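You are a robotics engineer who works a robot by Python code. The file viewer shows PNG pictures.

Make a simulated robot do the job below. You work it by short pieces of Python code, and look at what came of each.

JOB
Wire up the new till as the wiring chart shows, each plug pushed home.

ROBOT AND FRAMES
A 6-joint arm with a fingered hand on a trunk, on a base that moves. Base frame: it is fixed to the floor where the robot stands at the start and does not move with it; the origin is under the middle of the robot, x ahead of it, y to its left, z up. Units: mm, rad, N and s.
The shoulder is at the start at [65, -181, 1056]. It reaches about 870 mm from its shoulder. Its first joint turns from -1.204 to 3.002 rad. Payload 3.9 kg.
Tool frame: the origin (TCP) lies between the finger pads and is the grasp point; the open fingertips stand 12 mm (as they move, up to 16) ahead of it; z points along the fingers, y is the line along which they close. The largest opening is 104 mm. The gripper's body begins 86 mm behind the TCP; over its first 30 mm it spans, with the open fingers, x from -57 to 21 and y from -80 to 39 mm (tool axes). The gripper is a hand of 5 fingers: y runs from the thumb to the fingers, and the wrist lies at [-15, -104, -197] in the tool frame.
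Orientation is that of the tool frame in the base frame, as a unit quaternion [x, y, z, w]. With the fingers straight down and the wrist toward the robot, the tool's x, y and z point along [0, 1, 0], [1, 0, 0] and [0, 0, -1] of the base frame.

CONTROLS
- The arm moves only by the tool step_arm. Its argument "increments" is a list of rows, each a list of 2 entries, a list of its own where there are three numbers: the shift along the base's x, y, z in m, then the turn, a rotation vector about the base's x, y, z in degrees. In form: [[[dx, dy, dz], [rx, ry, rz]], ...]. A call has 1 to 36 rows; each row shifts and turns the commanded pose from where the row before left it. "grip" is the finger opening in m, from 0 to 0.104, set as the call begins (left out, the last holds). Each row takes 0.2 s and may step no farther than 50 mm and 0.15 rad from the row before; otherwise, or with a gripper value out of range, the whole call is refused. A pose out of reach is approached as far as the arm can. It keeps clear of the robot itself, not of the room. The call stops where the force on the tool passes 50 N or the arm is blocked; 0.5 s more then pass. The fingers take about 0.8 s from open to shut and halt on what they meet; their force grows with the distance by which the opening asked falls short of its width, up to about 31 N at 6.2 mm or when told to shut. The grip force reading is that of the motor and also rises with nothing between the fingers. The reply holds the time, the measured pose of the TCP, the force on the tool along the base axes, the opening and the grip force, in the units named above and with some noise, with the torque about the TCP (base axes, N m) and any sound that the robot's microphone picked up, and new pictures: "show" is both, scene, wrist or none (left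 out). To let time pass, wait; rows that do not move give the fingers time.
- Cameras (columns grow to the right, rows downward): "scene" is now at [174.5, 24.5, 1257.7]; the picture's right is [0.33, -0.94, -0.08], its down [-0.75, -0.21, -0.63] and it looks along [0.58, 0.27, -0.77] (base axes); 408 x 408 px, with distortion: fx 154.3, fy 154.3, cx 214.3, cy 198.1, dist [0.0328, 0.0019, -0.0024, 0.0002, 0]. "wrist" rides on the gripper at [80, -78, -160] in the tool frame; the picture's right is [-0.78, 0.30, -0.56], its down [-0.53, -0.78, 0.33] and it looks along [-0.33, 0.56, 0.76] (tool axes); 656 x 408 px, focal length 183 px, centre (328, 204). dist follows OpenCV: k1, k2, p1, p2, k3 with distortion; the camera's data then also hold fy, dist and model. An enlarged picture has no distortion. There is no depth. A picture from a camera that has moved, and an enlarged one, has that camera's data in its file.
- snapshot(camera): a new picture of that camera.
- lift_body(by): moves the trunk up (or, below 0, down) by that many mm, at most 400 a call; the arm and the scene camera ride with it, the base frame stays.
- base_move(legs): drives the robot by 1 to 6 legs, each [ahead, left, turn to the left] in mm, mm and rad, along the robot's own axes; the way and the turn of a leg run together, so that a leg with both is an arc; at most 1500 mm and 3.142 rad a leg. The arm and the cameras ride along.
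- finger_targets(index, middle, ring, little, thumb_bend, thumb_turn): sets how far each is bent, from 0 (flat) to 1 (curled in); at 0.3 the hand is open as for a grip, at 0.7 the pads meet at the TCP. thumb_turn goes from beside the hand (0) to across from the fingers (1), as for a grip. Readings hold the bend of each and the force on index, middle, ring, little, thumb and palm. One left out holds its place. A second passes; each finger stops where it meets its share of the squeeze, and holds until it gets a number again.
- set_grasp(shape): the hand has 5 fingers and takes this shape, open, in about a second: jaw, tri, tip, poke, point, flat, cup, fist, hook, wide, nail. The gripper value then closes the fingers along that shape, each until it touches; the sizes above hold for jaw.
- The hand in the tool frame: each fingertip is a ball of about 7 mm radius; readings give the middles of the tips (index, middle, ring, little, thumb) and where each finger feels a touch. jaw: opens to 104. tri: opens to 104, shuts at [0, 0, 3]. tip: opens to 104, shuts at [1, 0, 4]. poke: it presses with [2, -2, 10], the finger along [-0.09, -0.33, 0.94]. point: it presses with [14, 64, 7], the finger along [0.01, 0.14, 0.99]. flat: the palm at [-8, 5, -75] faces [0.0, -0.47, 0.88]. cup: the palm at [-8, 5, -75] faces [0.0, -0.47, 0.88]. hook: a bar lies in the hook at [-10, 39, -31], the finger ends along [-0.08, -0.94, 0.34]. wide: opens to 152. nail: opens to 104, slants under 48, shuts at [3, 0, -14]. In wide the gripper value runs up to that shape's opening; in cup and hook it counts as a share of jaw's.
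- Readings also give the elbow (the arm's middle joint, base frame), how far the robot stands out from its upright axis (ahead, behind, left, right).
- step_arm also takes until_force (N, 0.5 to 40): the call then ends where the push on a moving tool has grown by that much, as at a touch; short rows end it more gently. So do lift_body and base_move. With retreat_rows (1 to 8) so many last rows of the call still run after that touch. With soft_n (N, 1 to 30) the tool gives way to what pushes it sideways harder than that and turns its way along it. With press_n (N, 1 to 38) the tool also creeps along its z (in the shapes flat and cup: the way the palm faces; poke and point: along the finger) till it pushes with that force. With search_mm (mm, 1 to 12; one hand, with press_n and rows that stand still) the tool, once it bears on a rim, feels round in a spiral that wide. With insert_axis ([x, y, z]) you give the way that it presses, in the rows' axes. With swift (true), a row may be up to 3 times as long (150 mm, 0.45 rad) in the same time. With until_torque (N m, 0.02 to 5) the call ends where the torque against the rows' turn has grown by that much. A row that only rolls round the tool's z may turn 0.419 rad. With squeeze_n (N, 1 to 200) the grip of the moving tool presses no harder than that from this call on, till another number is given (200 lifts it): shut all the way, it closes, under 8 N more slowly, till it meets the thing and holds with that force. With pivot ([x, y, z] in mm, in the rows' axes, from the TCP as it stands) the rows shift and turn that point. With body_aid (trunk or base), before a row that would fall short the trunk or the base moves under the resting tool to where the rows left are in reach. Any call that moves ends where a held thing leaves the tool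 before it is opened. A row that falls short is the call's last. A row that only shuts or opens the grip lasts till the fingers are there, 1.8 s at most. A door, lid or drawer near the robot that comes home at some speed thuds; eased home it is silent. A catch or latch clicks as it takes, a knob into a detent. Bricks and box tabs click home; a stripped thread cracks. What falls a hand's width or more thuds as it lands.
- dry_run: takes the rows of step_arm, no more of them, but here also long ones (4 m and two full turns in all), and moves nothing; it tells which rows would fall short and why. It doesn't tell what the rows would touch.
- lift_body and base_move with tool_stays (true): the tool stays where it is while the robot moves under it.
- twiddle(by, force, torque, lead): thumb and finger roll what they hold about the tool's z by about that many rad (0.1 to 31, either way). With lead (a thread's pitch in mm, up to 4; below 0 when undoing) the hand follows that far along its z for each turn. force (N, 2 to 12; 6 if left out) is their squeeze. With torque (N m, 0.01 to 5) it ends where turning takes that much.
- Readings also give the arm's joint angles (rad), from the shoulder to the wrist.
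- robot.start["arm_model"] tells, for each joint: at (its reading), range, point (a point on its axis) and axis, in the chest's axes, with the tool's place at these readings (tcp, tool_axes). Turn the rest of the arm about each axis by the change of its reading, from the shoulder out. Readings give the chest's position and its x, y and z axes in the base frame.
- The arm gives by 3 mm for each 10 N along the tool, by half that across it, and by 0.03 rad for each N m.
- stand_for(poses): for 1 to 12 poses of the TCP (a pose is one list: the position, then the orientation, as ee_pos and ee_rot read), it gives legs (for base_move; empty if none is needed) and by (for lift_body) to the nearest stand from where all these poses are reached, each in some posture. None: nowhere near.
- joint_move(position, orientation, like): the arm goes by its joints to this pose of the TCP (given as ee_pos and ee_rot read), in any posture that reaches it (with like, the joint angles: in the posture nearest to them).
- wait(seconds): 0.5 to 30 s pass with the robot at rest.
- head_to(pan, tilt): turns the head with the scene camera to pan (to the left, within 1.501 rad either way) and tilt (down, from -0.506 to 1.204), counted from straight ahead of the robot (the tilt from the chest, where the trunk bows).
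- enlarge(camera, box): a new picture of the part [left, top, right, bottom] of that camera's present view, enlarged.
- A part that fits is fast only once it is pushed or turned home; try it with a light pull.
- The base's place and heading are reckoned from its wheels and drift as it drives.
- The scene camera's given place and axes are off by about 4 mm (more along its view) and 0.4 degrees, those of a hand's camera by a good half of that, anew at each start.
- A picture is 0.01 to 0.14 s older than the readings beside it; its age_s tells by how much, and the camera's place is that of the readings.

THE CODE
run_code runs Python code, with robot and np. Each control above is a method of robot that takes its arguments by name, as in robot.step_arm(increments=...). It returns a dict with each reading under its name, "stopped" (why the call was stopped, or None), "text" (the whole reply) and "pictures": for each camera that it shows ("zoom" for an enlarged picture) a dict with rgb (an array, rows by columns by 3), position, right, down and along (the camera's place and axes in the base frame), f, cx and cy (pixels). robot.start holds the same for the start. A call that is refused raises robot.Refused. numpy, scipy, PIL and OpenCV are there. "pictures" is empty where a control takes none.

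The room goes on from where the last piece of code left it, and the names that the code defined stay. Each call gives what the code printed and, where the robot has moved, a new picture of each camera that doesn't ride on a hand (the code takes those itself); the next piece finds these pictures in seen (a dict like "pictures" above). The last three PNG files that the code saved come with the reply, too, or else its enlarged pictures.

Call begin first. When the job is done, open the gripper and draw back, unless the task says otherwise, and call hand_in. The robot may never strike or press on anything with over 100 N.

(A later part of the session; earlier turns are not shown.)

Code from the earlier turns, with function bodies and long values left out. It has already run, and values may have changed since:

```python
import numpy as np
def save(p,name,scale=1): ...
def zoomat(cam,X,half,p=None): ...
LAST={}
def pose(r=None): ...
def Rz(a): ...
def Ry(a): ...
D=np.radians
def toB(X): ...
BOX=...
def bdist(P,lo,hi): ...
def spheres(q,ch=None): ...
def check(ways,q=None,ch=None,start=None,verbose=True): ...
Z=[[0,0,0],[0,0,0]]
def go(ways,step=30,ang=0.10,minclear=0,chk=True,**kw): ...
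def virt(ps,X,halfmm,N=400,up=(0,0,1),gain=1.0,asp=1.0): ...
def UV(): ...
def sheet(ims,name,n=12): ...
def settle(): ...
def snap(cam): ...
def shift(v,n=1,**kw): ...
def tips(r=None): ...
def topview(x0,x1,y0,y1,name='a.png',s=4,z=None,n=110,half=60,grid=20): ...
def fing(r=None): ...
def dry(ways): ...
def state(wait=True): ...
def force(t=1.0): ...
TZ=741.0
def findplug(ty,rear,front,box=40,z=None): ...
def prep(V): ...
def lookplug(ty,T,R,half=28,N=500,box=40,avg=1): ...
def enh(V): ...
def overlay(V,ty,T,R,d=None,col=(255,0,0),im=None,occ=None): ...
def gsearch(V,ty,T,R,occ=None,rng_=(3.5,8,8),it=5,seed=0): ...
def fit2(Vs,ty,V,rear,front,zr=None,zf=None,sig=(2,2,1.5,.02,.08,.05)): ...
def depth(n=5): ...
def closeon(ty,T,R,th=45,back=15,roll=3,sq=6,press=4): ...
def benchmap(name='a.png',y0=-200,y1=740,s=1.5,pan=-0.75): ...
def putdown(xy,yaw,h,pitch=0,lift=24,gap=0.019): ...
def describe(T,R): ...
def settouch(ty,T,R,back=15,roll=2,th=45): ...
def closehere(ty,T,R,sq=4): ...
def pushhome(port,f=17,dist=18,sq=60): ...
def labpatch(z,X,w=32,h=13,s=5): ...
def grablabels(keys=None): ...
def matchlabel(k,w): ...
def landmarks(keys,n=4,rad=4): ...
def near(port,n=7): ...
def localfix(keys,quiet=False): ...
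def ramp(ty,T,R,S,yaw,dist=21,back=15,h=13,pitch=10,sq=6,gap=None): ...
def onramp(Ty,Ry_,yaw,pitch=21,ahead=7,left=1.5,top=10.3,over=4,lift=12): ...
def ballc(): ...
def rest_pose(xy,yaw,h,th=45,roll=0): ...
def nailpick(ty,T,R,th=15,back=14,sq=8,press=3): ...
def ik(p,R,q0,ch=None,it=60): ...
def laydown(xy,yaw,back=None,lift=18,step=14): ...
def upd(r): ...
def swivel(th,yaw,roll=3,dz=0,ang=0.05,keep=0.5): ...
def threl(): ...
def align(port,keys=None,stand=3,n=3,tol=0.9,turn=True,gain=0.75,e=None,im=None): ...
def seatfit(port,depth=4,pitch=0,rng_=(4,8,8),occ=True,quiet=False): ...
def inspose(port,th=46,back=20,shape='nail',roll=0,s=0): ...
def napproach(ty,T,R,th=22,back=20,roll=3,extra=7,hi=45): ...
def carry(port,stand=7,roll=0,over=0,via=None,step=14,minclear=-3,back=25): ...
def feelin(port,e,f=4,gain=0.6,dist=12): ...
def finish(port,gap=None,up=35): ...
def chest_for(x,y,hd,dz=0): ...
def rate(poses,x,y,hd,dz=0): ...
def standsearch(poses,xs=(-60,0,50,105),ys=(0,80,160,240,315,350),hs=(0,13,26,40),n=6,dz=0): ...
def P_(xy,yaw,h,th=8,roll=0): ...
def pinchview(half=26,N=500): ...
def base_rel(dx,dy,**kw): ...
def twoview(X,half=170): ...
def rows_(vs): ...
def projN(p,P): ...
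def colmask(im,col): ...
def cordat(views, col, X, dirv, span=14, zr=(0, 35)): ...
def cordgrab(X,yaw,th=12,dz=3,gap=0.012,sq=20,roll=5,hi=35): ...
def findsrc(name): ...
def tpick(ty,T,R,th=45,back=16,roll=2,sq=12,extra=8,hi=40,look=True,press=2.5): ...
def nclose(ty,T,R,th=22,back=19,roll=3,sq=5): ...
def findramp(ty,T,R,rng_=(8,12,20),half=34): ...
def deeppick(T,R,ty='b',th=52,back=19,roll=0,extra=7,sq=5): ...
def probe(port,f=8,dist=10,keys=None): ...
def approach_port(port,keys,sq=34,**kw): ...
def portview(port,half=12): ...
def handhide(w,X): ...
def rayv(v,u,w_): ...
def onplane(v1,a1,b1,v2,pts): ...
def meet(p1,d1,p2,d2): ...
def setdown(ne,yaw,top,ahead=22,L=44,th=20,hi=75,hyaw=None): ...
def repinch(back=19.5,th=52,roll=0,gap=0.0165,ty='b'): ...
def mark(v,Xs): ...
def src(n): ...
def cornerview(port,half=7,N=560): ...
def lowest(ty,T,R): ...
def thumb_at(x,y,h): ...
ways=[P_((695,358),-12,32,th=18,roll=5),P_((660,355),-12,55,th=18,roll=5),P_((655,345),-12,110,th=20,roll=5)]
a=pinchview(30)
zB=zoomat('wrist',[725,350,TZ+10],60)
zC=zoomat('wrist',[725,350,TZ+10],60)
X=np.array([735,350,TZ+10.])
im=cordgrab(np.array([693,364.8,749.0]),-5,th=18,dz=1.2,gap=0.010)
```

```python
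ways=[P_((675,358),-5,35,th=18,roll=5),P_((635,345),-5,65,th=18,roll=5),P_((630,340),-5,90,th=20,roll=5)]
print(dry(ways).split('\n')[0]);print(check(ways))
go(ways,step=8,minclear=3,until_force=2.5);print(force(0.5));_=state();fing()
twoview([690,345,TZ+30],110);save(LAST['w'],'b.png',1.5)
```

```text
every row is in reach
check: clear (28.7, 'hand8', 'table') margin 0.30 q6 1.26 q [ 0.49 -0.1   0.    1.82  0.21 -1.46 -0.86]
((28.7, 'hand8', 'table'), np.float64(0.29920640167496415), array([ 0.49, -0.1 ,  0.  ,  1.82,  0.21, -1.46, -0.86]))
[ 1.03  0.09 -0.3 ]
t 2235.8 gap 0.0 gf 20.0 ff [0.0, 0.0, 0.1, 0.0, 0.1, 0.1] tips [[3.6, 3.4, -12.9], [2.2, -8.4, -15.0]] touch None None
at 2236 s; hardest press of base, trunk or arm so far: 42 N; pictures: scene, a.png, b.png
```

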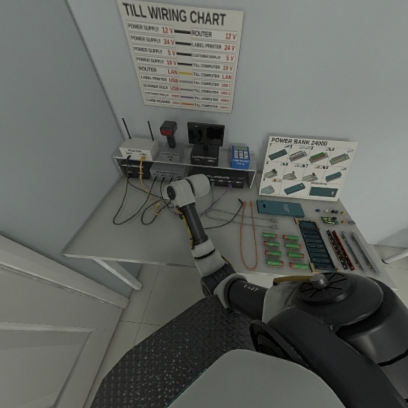

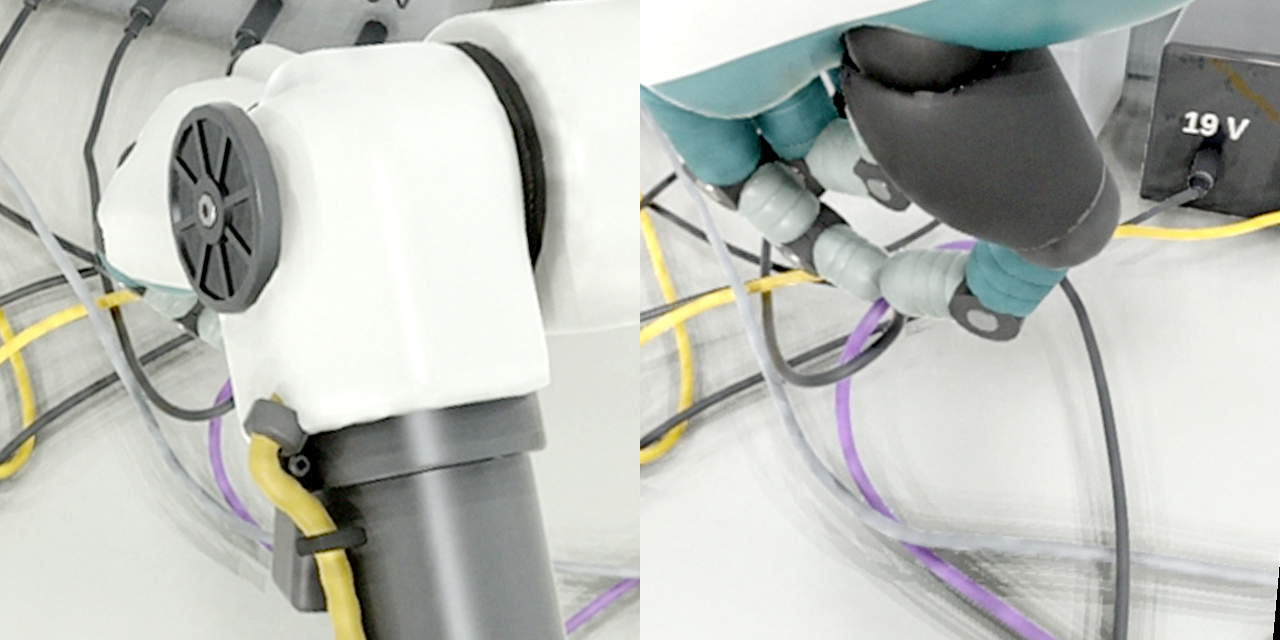

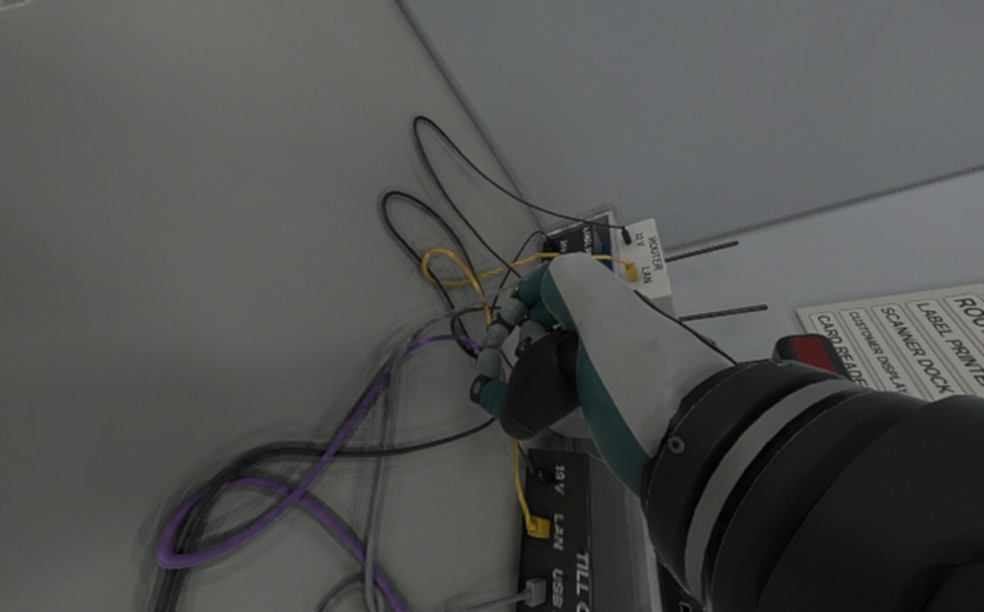

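```python
ways=[P_((640,335),45,90,th=24,roll=5)]
print(dry(ways).split('\n')[0]);print(check(ways))
go(ways,step=8,ang=0.06,minclear=3,until_force=2.5);print(force(0.5));_=state();fing()
twoview([690,345,TZ+30],110);save(LAST['w'],'b.png',1.5)
```

```text
every row is in reach
check: clear (63.3, 'elbow', 'table') margin 0.29 q6 1.48 q [ 0.68  0.18  0.    1.55  0.96 -1.72 -1.52]
((63.3, 'elbow', 'table'), np.float64(0.28644963128409295), array([ 0.68,  0.18,  0.  ,  1.55,  0.96, -1.72, -1.52]))
[ 0.36  0.27 -0.16]
t 2240.3 gap 0.0 gf 20.2 ff [0.1, 0.0, 0.1, 0.1, 0.0, 0.0] tips [[3.6, 3.4, -12.9], [1.8, -7.9, -14.7]] touch None None
at 2240 s; hardest press of base, trunk or arm so far: 42 N; pictures: scene, a.png, b.png
```

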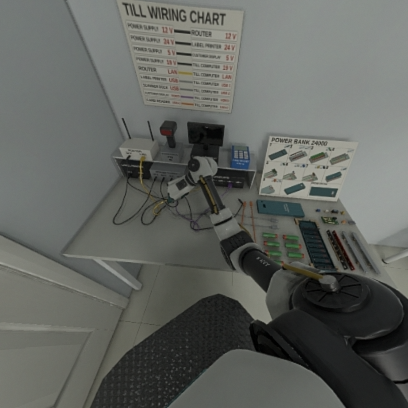

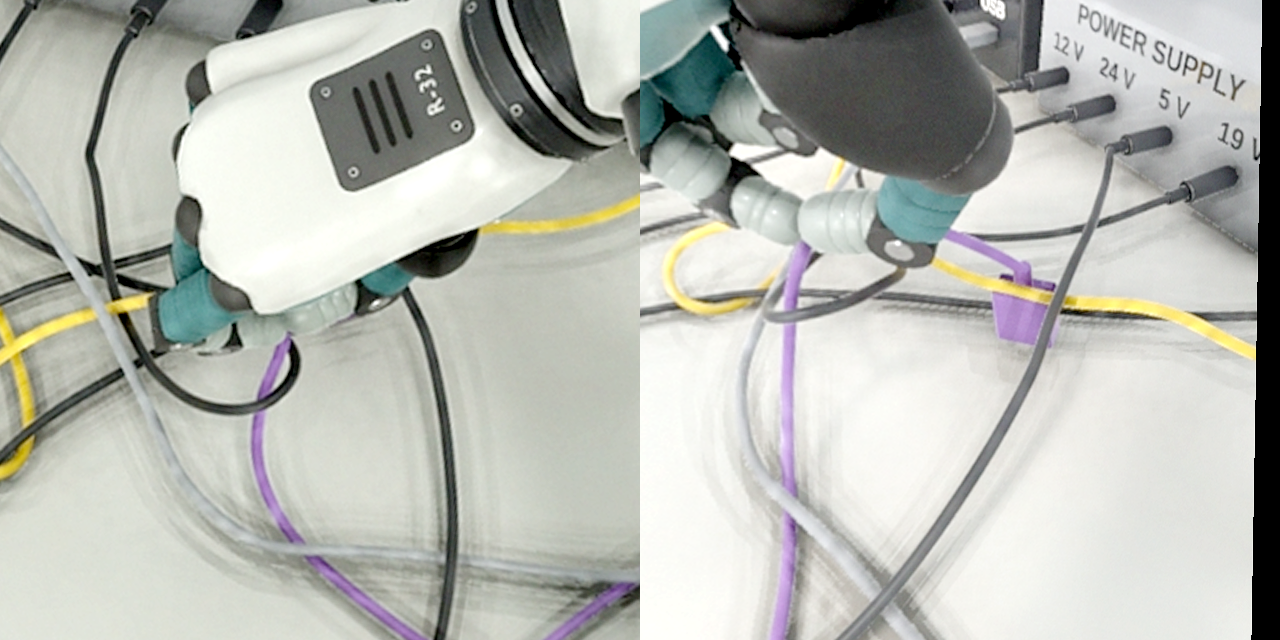

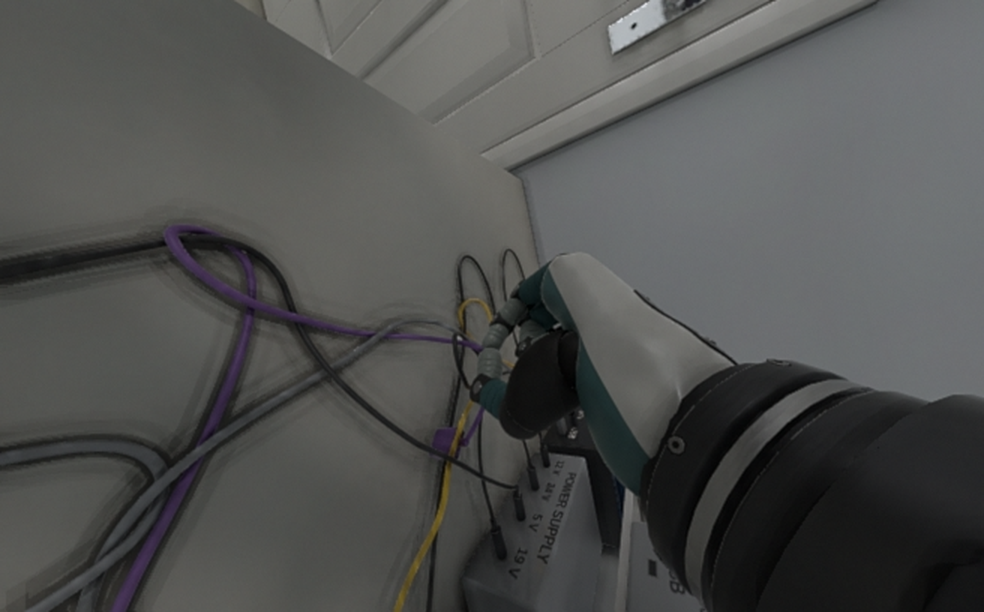

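```python
ways=[P_((665,335),35,130,th=24,roll=5),P_((680,320),30,165,th=24,roll=5)]
print(dry(ways).split('\n')[0]);print(check(ways))
go(ways,step=8,ang=0.06,minclear=3,until_force=2.5);print(force(0.5));_=state();fing()
twoview([700,335,TZ+70],130);save(LAST['w'],'b.png',1.5)
```

```text
every row is in reach
check: clear (94.0, 'elbow', 'table') margin 0.31 q6 1.69 q [ 0.76  0.25  0.    1.65  0.91 -1.7  -1.23]
((94.0, 'elbow', 'table'), np.float64(0.30617282495183207), array([ 0.76,  0.25,  0.  ,  1.65,  0.91, -1.7 , -1.23]))
[ 0.43  0.14 -0.65]
t 2245.2 gap 0.0 gf 19.9 ff [0.0, 0.1, 0.1, 0.0, 0.0, 0.0] tips [[3.6, 3.4, -12.9], [1.8, -7.9, -14.7]] touch None None
at 2245 s; hardest press of base, trunk or arm so far: 42 N; pictures: scene, a.png, b.png
```

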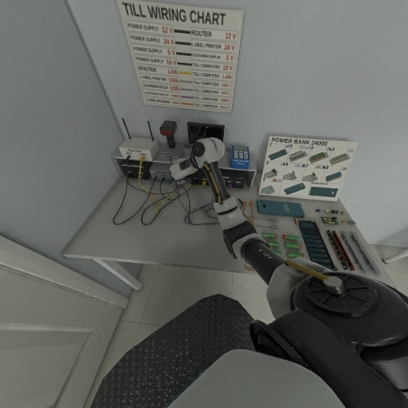

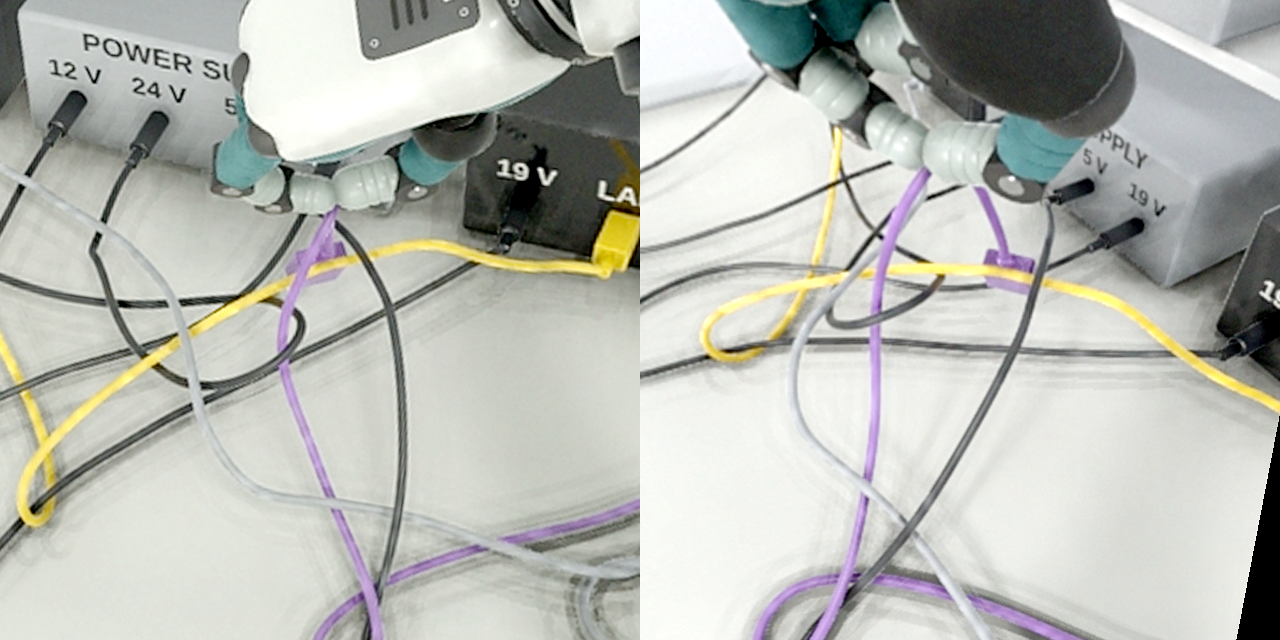

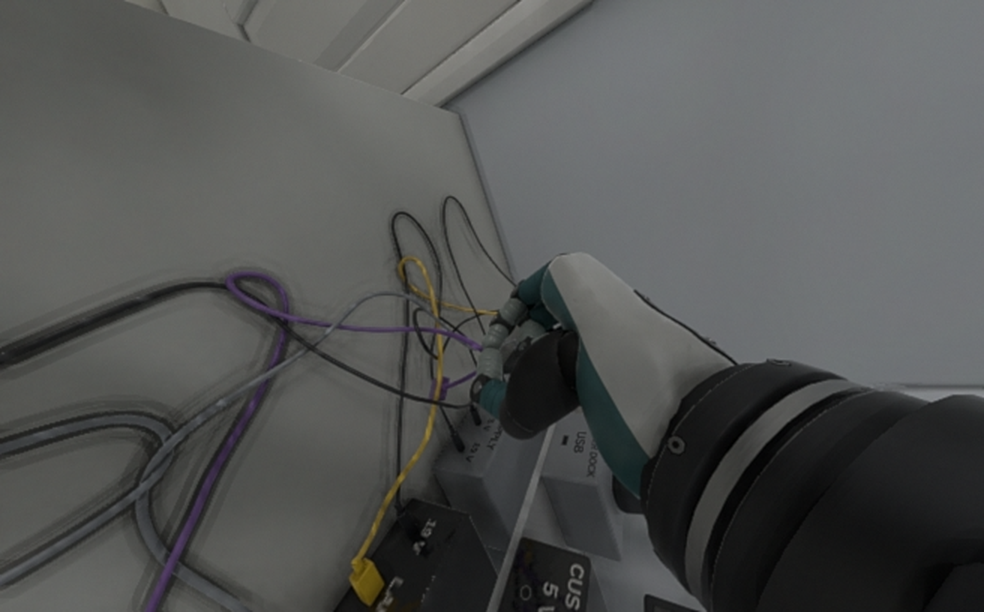

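```python
ways=[P_((685,295),20,205,th=24,roll=5),P_((690,235),10,205,th=24,roll=5)]
print(dry(ways).split('\n')[0]);print(check(ways))
go(ways,step=8,ang=0.06,minclear=3,until_force=2.2);print(force(0.5));_=state();fing()
twoview([690,300,TZ+70],160);save(LAST['w'],'b.png',1.5)
```

```text
every row is in reach
check: clear (105.0, 'elbow', 'table') margin 0.30 q6 1.60 q [ 0.61  0.5   0.    1.96  0.93 -1.6  -0.81]
((105.0, 'elbow', 'table'), np.float64(0.2977515152273278), array([ 0.61,  0.5 ,  0.  ,  1.96,  0.93, -1.6 , -0.81]))
[ 0.39  0.5  -0.14]
t 2251.2 gap 0.0 gf 20.3 ff [0.0, 0.0, 0.1, 0.0, 0.1, 0.0] tips [[3.6, 3.4, -12.9], [1.8, -7.9, -14.7]] touch None None
at 2251 s; hardest press of base, trunk or arm so far: 42 N; pictures: scene, a.png, b.png
```

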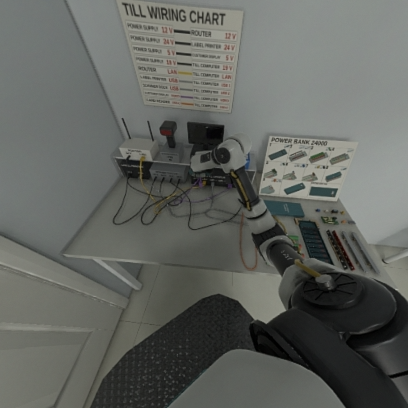

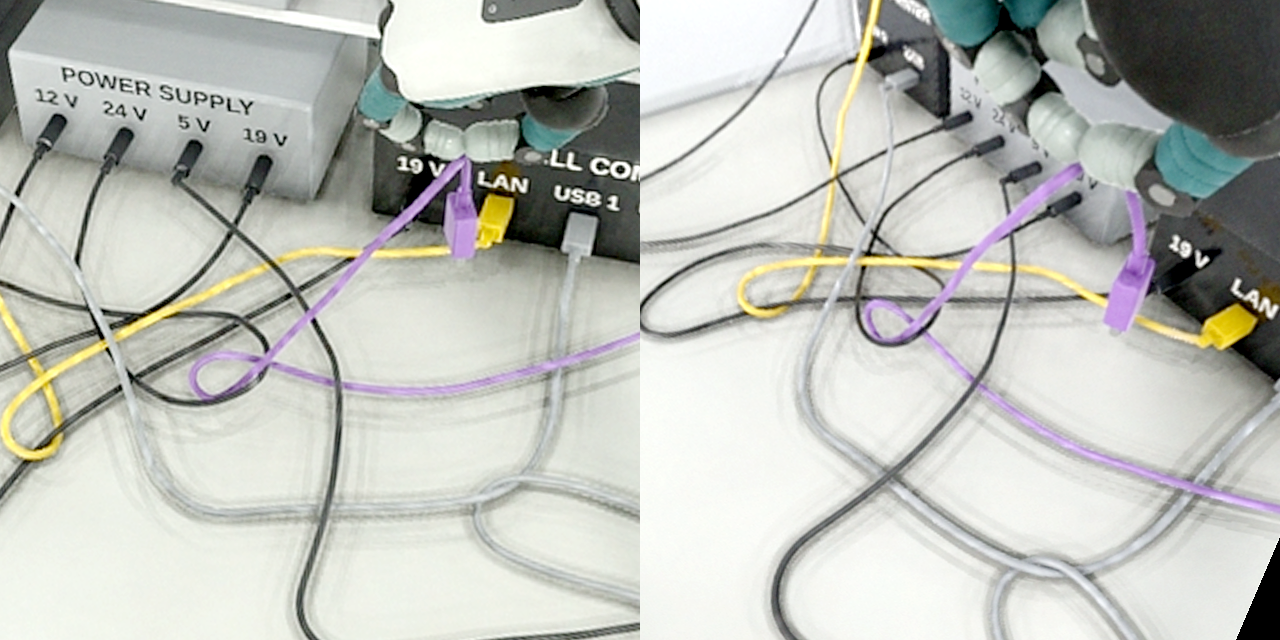

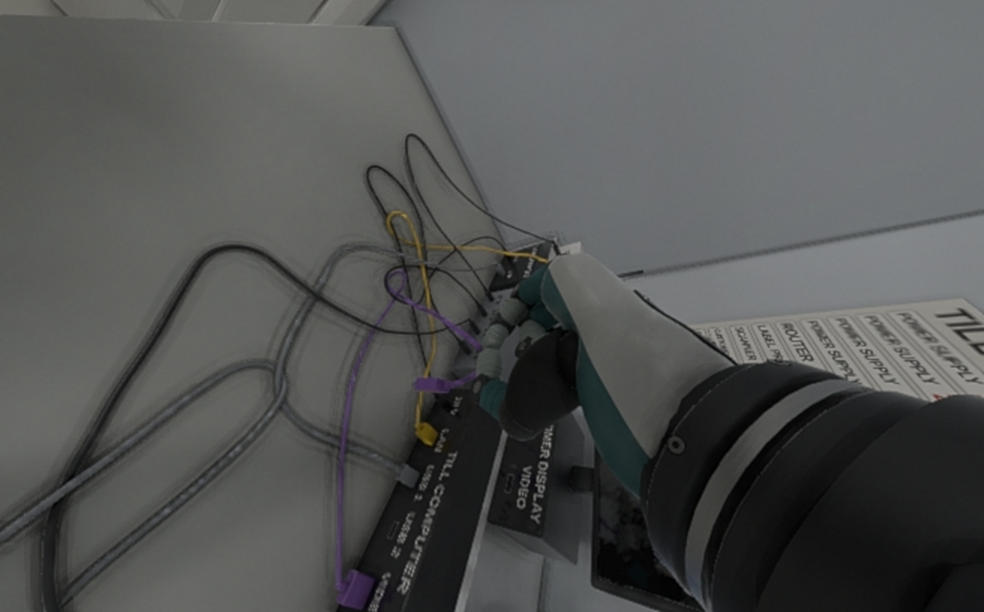

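```python
ways=[P_((690,170),-15,175,th=24,roll=5),P_((690,120),-35,150,th=24,roll=5)]
print(dry(ways).split('\n')[0]);print(check(ways))
go(ways,step=8,ang=0.06,minclear=3,until_force=2.2);settle();print(force(0.5));_=state();fing()
S=snap('scene');w=snap('wrist');X=np.array([715,105,TZ+60.]);half=100
VA=prep(virt(zoomat('scene',X,45,S),X,half,640));VB=prep(virt(zoomat('wrist',X,110,w),X,half,640))
sheet([enh(VA),enh(VB)],'a.png')
```

```text
every row is in reach
check: clear (82.4, 'elbow', 'table') margin 0.33 q6 1.42 q [ 0.2   0.62  0.    2.19  0.34 -1.42 -0.1 ]
((82.4, 'elbow', 'table'), np.float64(0.32682718541436007), array([ 0.2 ,  0.62,  0.  ,  2.19,  0.34, -1.42, -0.1 ]))
[ 0.07  0.01 -0.41]
t 2258.6 gap 0.0 gf 19.8 ff [0.0, 0.0, 0.1, 0.0, 0.1, 0.1] tips [[3.6, 3.4, -12.9], [1.8, -7.9, -14.7]] touch None None
at 2259 s; hardest press of base, trunk or arm so far: 42 N; pictures: scene, a.png
```

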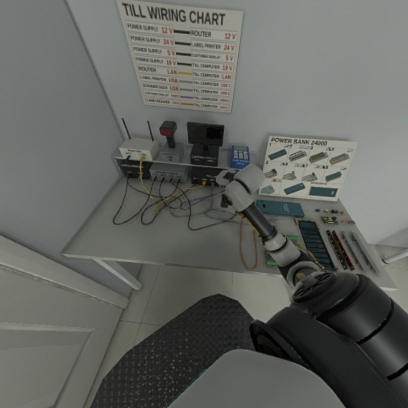

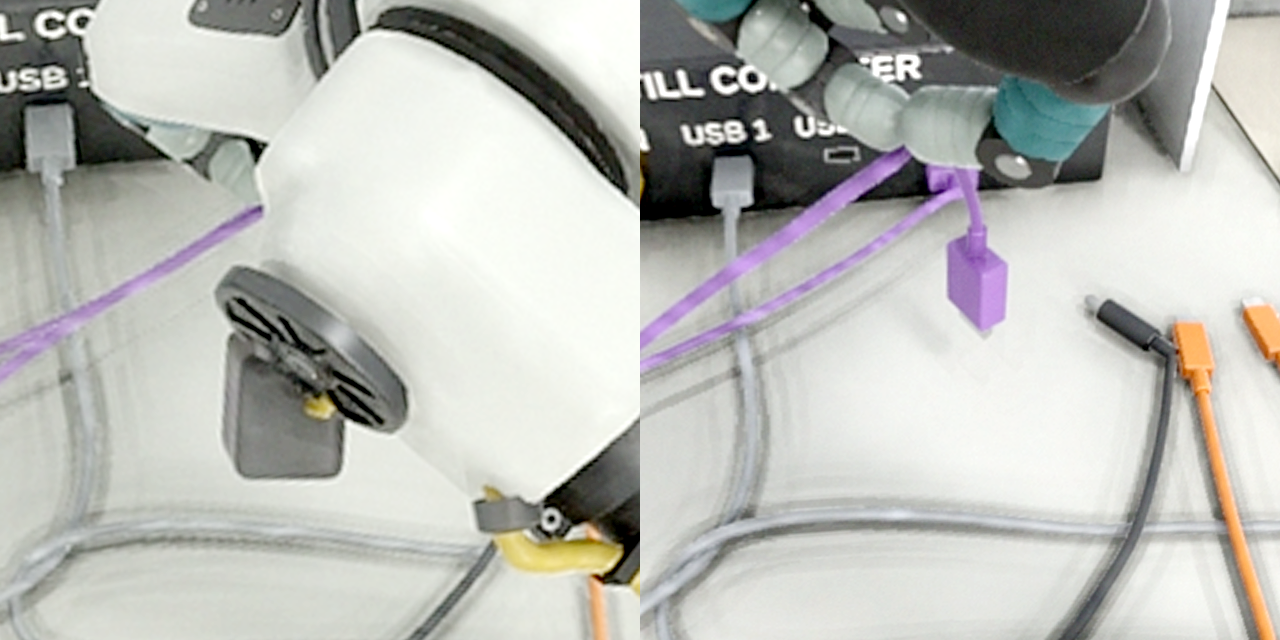

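```python
VB['pol']=False;d=rayv(VB,339,315);best=[]
for h in (40,48,56,64,72):
    T0=VB['position']+d*(TZ+h-VB['position'][2])/d[2];R0=Rz(D(-40))@Ry(D(90))
    V=lookplug('v',T0,R0,half=36,box=48);V['pol']=False
    T1,R1,sc,b=gsearch(V,'v',T0,R0,None,(6,10,20));best.append((sc,h,T1,R1,V));print(h,round(sc,2),T1,np.degrees(np.arctan2(R1[1,2],R1[0,2])),R1[:,0].round(2))
sc,h,T1,R1,V=max(best,key=lambda b:b[0]);sheet([overlay(V,'v',T1,R1)],'a.png')
```

```text
40 0.5 [738.08  96.48 782.64] -52.55492762517717 [ 0.01 -0.02 -1.  ]
48 0.41 [731.44  98.48 789.92] -53.19327084713486 [ 0.09  0.01 -1.  ]
56 0.3 [725.42  99.51 797.34] -46.37313436727651 [ 0.19 -0.04 -0.98]
64 0.33 [717.89 100.82 805.65] -51.486886517827124 [ 0.19 -0.04 -0.98]
72 0.33 [710.53 102.   813.27] -50.436129208321454 [ 0.24 -0.06 -0.97]
at 2259 s; hardest press of base, trunk or arm so far: 42 N; pictures: a.png
```

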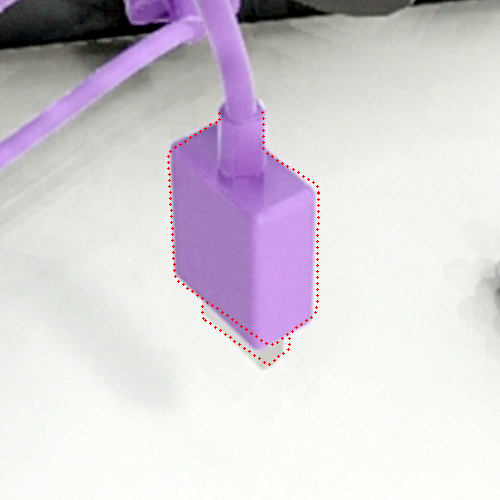

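```python
tip=np.array([725,85.])
def arcpt(az,r,h,yaw): return P_(tip+r*np.array([np.cos(D(az)),np.sin(D(az))]),yaw,h,th=24,roll=5)
ways=[arcpt(153,54,140,-35),arcpt(150,58,120,-35),arcpt(136,87,103,-40),arcpt(130,110,77,-42),arcpt(128,124,46,-42),arcpt(128,128,25,-42)]
print(dry(ways).split('\n')[0]);print(check(ways))
go(ways,step=7,ang=0.06,minclear=3,until_force=2.2);settle();_=state();fing()
topview(620,820,0,220,'a.png',s=4,z=TZ+5);save(LAST['w'],'b.png',1.5)
```

```text
every row is in reach
check: clear (18.6, 'hand8', 'table') margin 0.29 q6 1.18 q [ 0.15  0.03  0.    1.94 -0.2  -1.18 -0.28]
((18.6, 'hand8', 'table'), np.float64(0.29165079275631145), array([ 0.15,  0.03,  0.  ,  1.94, -0.2 , -1.18, -0.28]))
t 2266.8 gap 0.0 gf 20.5 ff [0.0, 0.0, 0.0, 0.0, 0.1, 0.0] tips [[3.6, 3.4, -12.9], [1.8, -7.9, -14.7]] touch None None
at 2267 s; hardest press of base, trunk or arm so far: 42 N; pictures: scene, a.png, b.png
```

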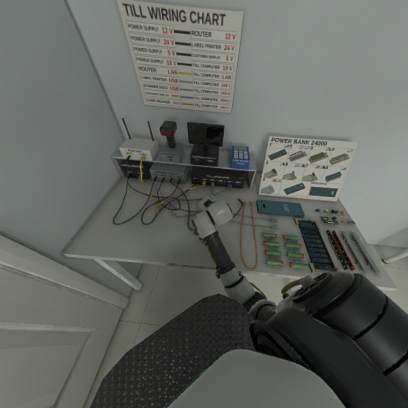

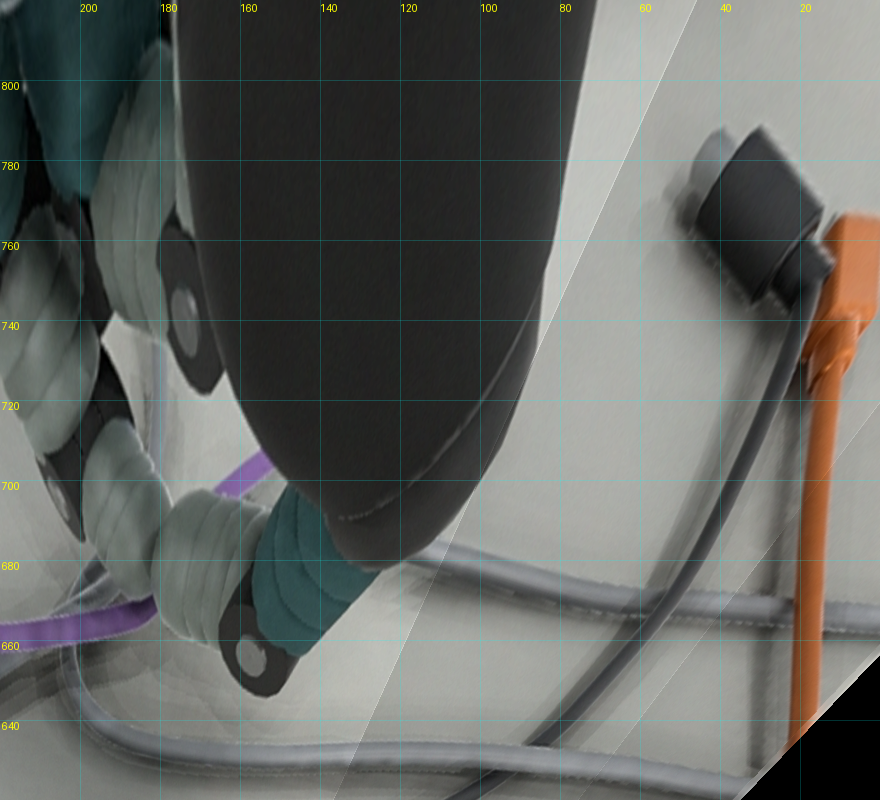

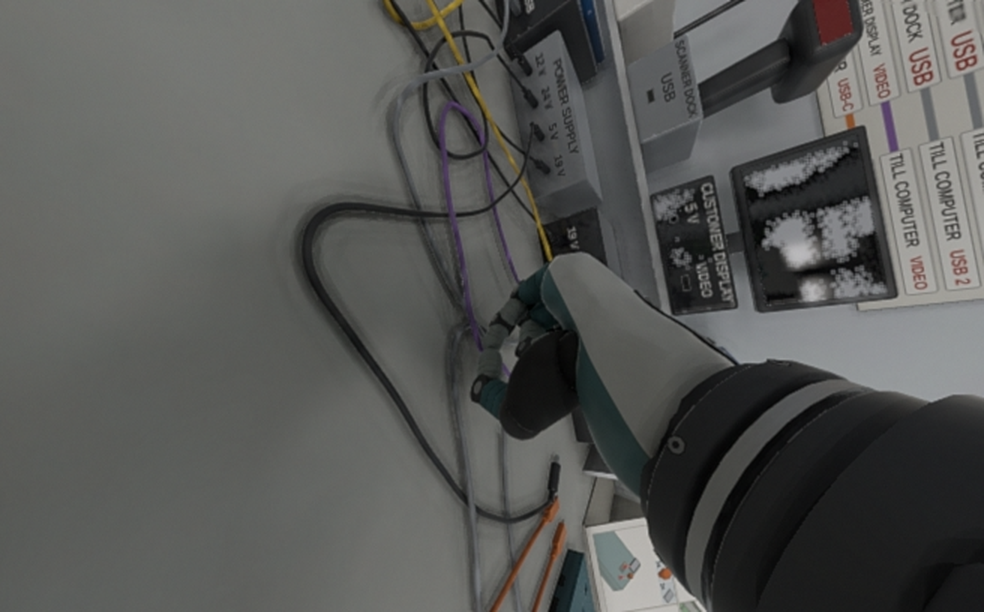

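```python
shift([0,0,-6],3,until_force=1.2);upd(robot.step_arm(increments=[Z]*3,grip=0.012));shift([0,0,35],4)
go(P_((690,120),-5,125,th=24,roll=5),minclear=5,step=20);settle();_=state()
topview(560,830,-60,260,'a.png',s=3.4,z=TZ+5);benchmap('b.png',y0=-200,y1=600,s=1.6,pan=-0.55)
```

```text
at 2274 s; hardest press of base, trunk or arm so far: 42 N; pictures: scene, a.png, b.png
```

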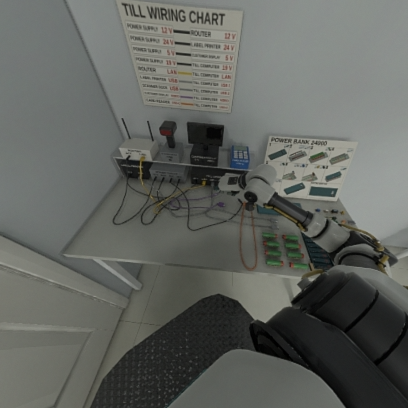

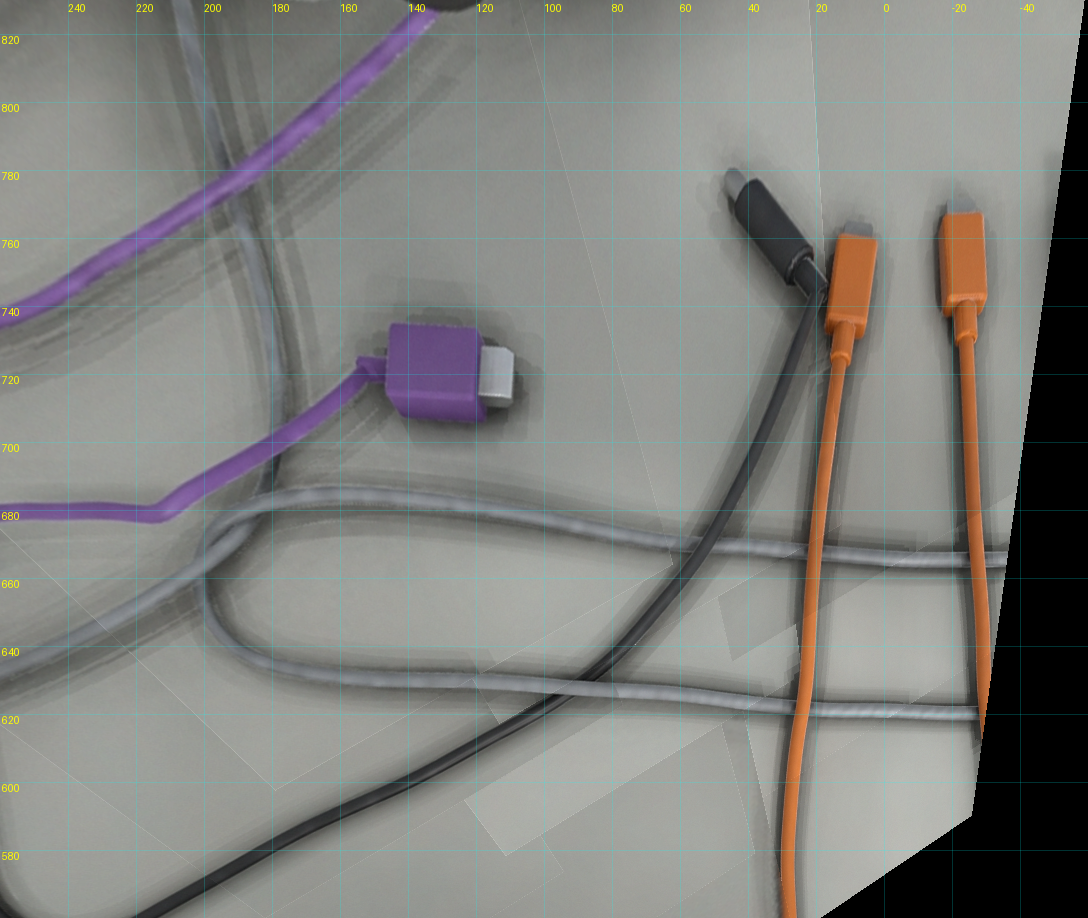

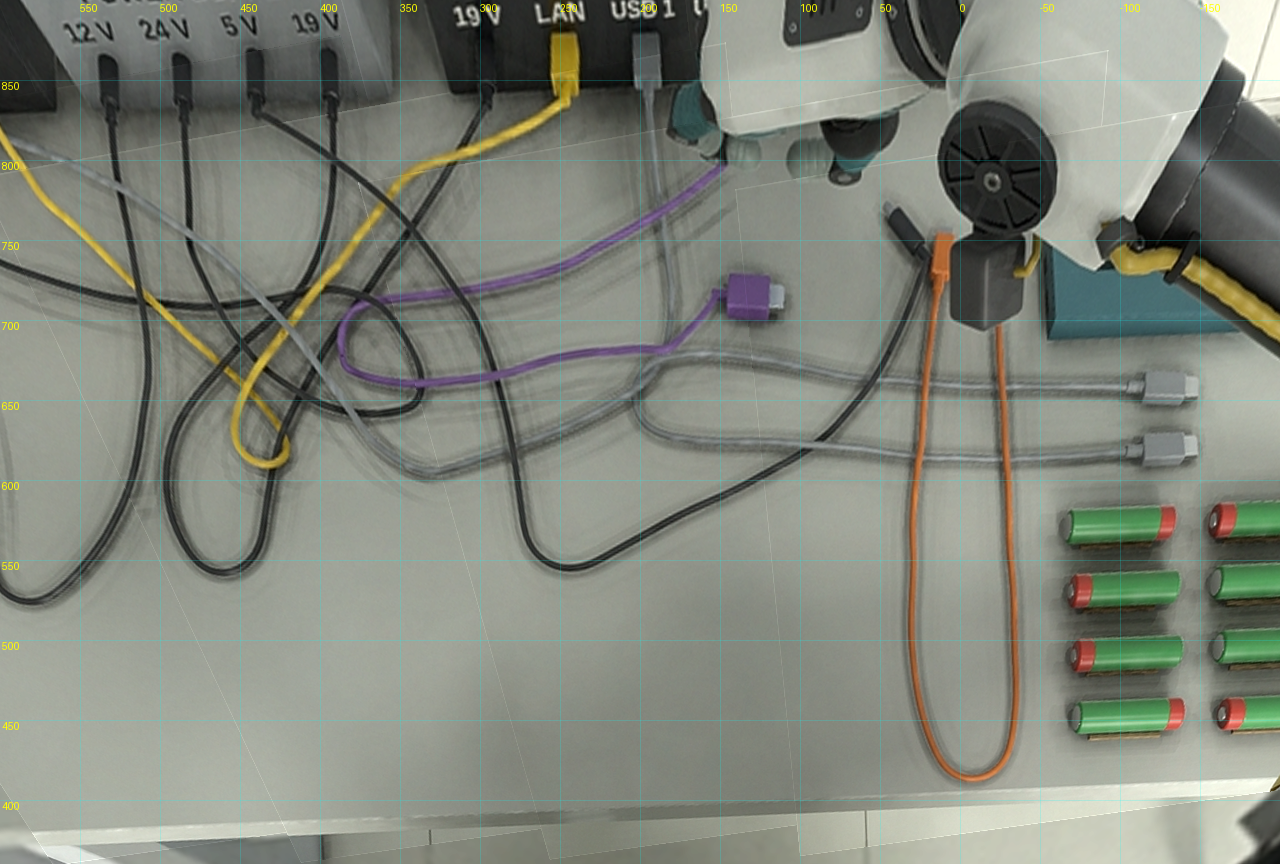

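```python
Ta,Ra_,im=findplug('v',(721,146),(720,120));describe(Ta,Ra_);print(Ta-Ra_[:,0]*13)
zA=zoomat('wrist',[715,33,TZ+4],45)
w=[P_((705,36),-20,60,th=22,roll=5)]
print(dry(w+[P_((712,34),-20,8,th=22,roll=5)]).split('\n')[0]);print(check(w+[P_((712,34),-20,8,th=22,roll=5)]))
go(w,minclear=5,step=20);settle();_=state()
topview(660,800,-30,110,'a.png',s=5,z=TZ+5);sheet([im],'b.png')
```

```text
plug [719.05 117.99 746.45] yaw -93.2 [ 2.16 -0.53  0.31  0.    0.01 -0.02]
plug [719.05 117.99 746.45] ypr [-93.19   0.3    0.09] axis height front/mid/rear [5.5, 5.5, 5.6]
[719.77 130.97 746.52]
every row is in reach
check: clear (1.7, 'hand8', 'table') margin 0.43 q6 0.48 q [-0.19  0.96  0.    1.86  0.77 -0.64 -0.35]
((1.7, 'hand8', 'table'), np.float64(0.4253157567597592), array([-0.19,  0.96,  0.  ,  1.86,  0.77, -0.64, -0.35]))
at 2277 s; hardest press of base, trunk or arm so far: 42 N; pictures: scene, a.png, b.png
```

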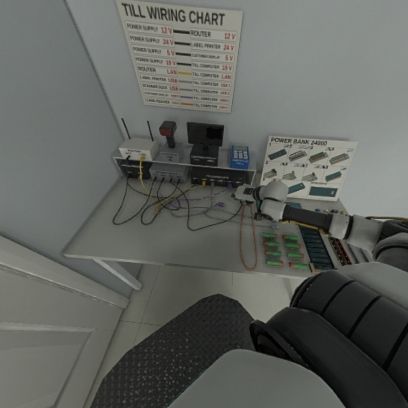

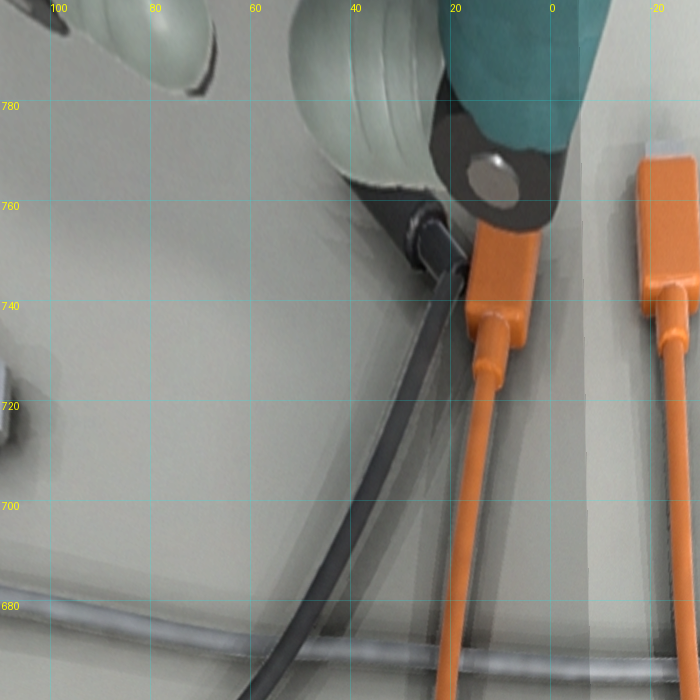

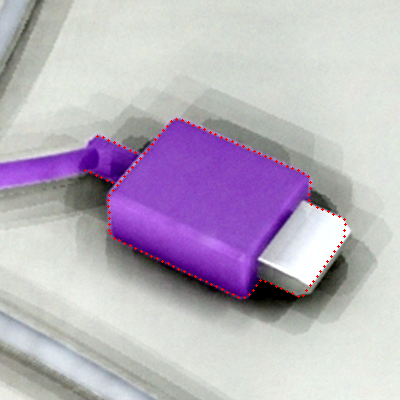

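```python
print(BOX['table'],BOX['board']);src('clear')
a=toB(np.array([690,-50,TZ]));b=toB(np.array([790,-50,TZ]));c=toB(np.array([585,-65,TZ]));d_=toB(np.array([440,-70,TZ]));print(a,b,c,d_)
```

```text
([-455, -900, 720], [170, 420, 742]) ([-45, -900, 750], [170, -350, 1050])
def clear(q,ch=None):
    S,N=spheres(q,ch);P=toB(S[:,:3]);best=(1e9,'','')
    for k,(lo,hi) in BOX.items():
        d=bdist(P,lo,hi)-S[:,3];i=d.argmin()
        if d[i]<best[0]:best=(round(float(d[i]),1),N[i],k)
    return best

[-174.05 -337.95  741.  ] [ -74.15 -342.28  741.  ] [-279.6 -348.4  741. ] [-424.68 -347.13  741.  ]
at 2277 s; hardest press of base, trunk or arm so far: 42 N; pictures: none, as the robot has not moved
```

```python
BOX['bank']=([-180,-560,741],[-68,-336,772]);BOX['batt']=([-445,-900,741],[-273,-343,767])
def clears(ways):
    c=check(ways,verbose=False);q=c[2];S,N=spheres(q,None);P=toB(S[:,:3]);out={}
    for k,(lo,hi) in BOX.items():
        d=bdist(P,lo,hi)-S[:,3];i=d.argmin()
        if d[i]<60: out[k]=(round(float(d[i]),1),N[i])
    return out
print(clears([P_((711,35),-20,7,th=22,roll=5)]))
im=cordgrab(np.array([711,35,TZ+4.]),-20,th=22,dz=3,gap=0.011)
shift([0,6,12],2,hold=1);_=state();fing()
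sheet([im,pinchview(55)],'a.png')
```

```text
{'table': (0.7, 'hand8'), 'bank': (21.2, 'hand7')}
  >> 2281.6 stopped in row 5: the force on the tool changed by as much as was asked; the commanded pos {}
t 2286.5 gap 0.0 gf 9.2 ff [0.0, 0.0, 0.1, 0.1, 0.1, 0.0] tips [[4.5, 5.4, -12.2], [2.0, -8.8, -15.3]] touch None None
t 2288.1 gap 0.0 gf 9.5 ff [0.1, 0.0, 0.0, 0.0, 0.0, 0.0] tips [[4.5, 5.4, -12.2], [2.0, -8.8, -15.3]] touch None None
at 2288 s; hardest press of base, trunk or arm so far: 42 N; pictures: scene, a.png
```

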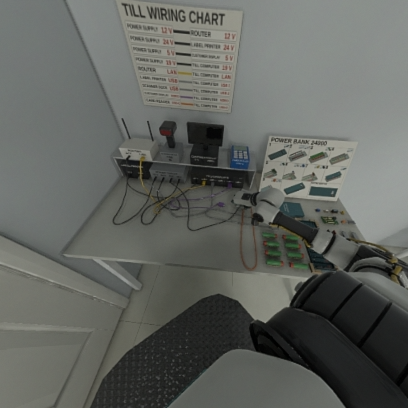

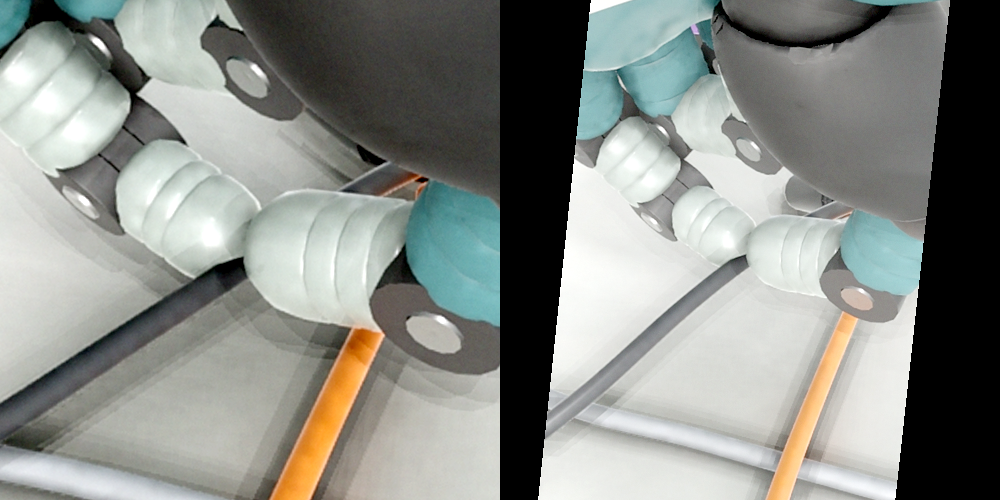

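```python
ways=[P_((705,60),-15,70,th=22,roll=5),P_((725,125),0,95,th=24,roll=5)]
print(dry(ways).split('\n')[0]);print(check(ways))
go(ways,step=10,ang=0.06,minclear=3,until_force=2.2);settle();_=state();fing()
S=snap('scene');w=snap('wrist');X=np.array([745,125,TZ+45.]);half=70
VB=prep(virt(zoomat('wrist',X,80,w),X,half,640));VA=prep(virt(zoomat('scene',X,34,S),X,half,640))
sheet([enh(VA),enh(VB)],'a.png')
```

```text
every row is in reach
check: clear (41.3, 'hand8', 'table') margin 0.52 q6 0.66 q [ 0.2   0.84  0.    1.88  1.06 -1.06 -0.8 ]
((41.3, 'hand8', 'table'), np.float64(0.5189659019732618), array([ 0.2 ,  0.84,  0.  ,  1.88,  1.06, -1.06, -0.8 ]))
t 2294.5 gap 0.0 gf 8.4 ff [0.1, 0.0, 0.1, 0.0, 0.0, 0.0] tips [[4.5, 5.4, -12.2], [2.0, -8.8, -15.3]] touch None None
at 2295 s; hardest press of base, trunk or arm so far: 42 N; pictures: scene, a.png
```

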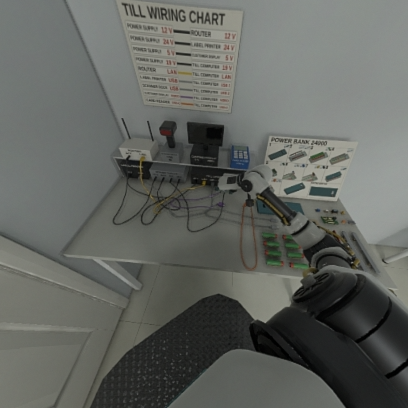

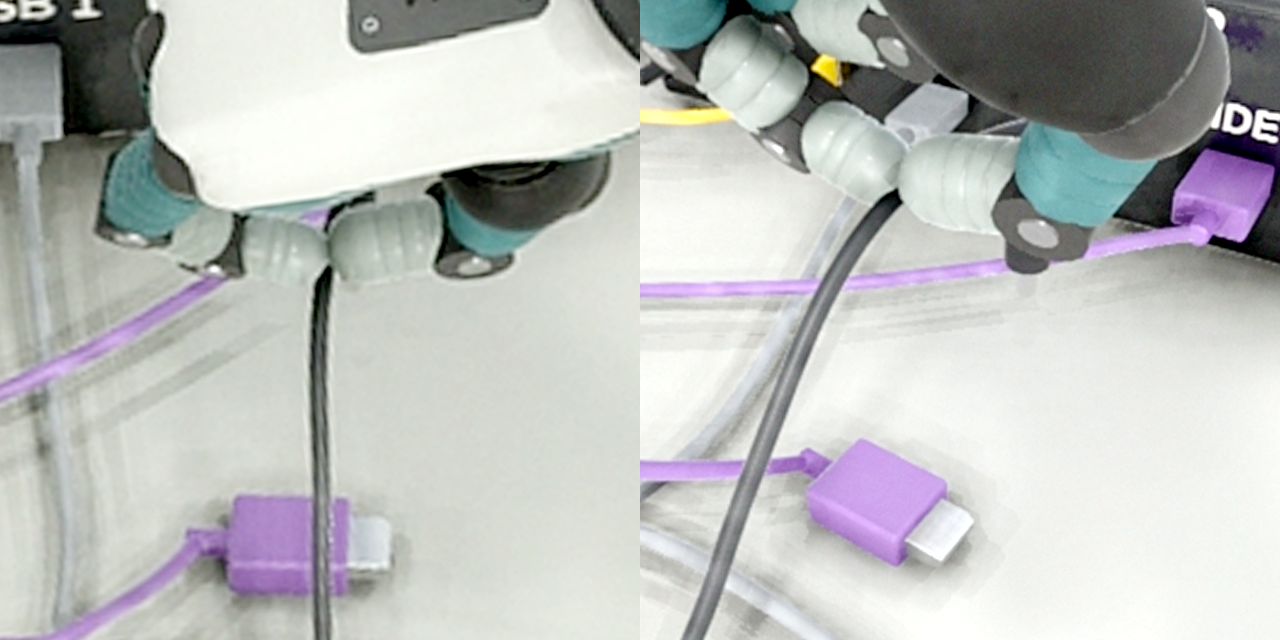

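```python
P,dd=meet(VB['position'],rayv(VB,385,272),VA['position'],rayv(VA,357,205));print(P,dd,P[2]-TZ)
d=rayv(VB,385,272)
for x in (750,760,770): print(VB['position']+d*(x-VB['position'][0])/d[0]-[0,0,TZ])
p,Rm=pose();print(p+Rm@tips().mean(0)-[0,0,TZ])
```

```text
[765.9  117.24 793.58] 9.8435175330815 52.58373065510432
[750.   112.14  59.74]
[760.   116.98  51.27]
[770.   121.83  42.81]
[724.5  124.53  92.32]
at 2295 s; hardest press of base, trunk or arm so far: 42 N; pictures: none, as the robot has not moved
```

```python
ways=[P_((735,138),0,75,th=24,roll=5),P_((734,138),0,54,th=24,roll=5),P_((722,136),0,48,th=24,roll=5),P_((706,135),0,38,th=24,roll=5),P_((694,134),0,26,th=24,roll=5),P_((692,134),0,22,th=24,roll=5)]
print(dry(ways).split('\n')[0]);print(check(ways))
go(ways,step=5,ang=0.06,minclear=3,until_force=2.2);settle();_=state();fing()
a=pinchview(55);S=snap('scene');X=np.array([735,130,TZ+10.]);VA=prep(virt(zoomat('scene',X,34,S),X,60,500))
sheet([a,enh(VA)],'a.png')
```

```text
every row is in reach
check: clear (15.6, 'hand8', 'table') margin 0.64 q6 0.98 q [ 0.09  0.69  0.    1.87  0.93 -0.98 -0.88]
((15.6, 'hand8', 'table'), np.float64(0.6446836522890143), array([ 0.09,  0.69,  0.  ,  1.87,  0.93, -0.98, -0.88]))
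t 2300.9 gap 0.0 gf 9.4 ff [0.0, 0.1, 0.0, 0.0, 0.0, 0.0] tips [[4.5, 5.4, -12.2], [2.0, -8.8, -15.3]] touch None None
at 2301 s; hardest press of base, trunk or arm so far: 42 N; pictures: scene, a.png
```

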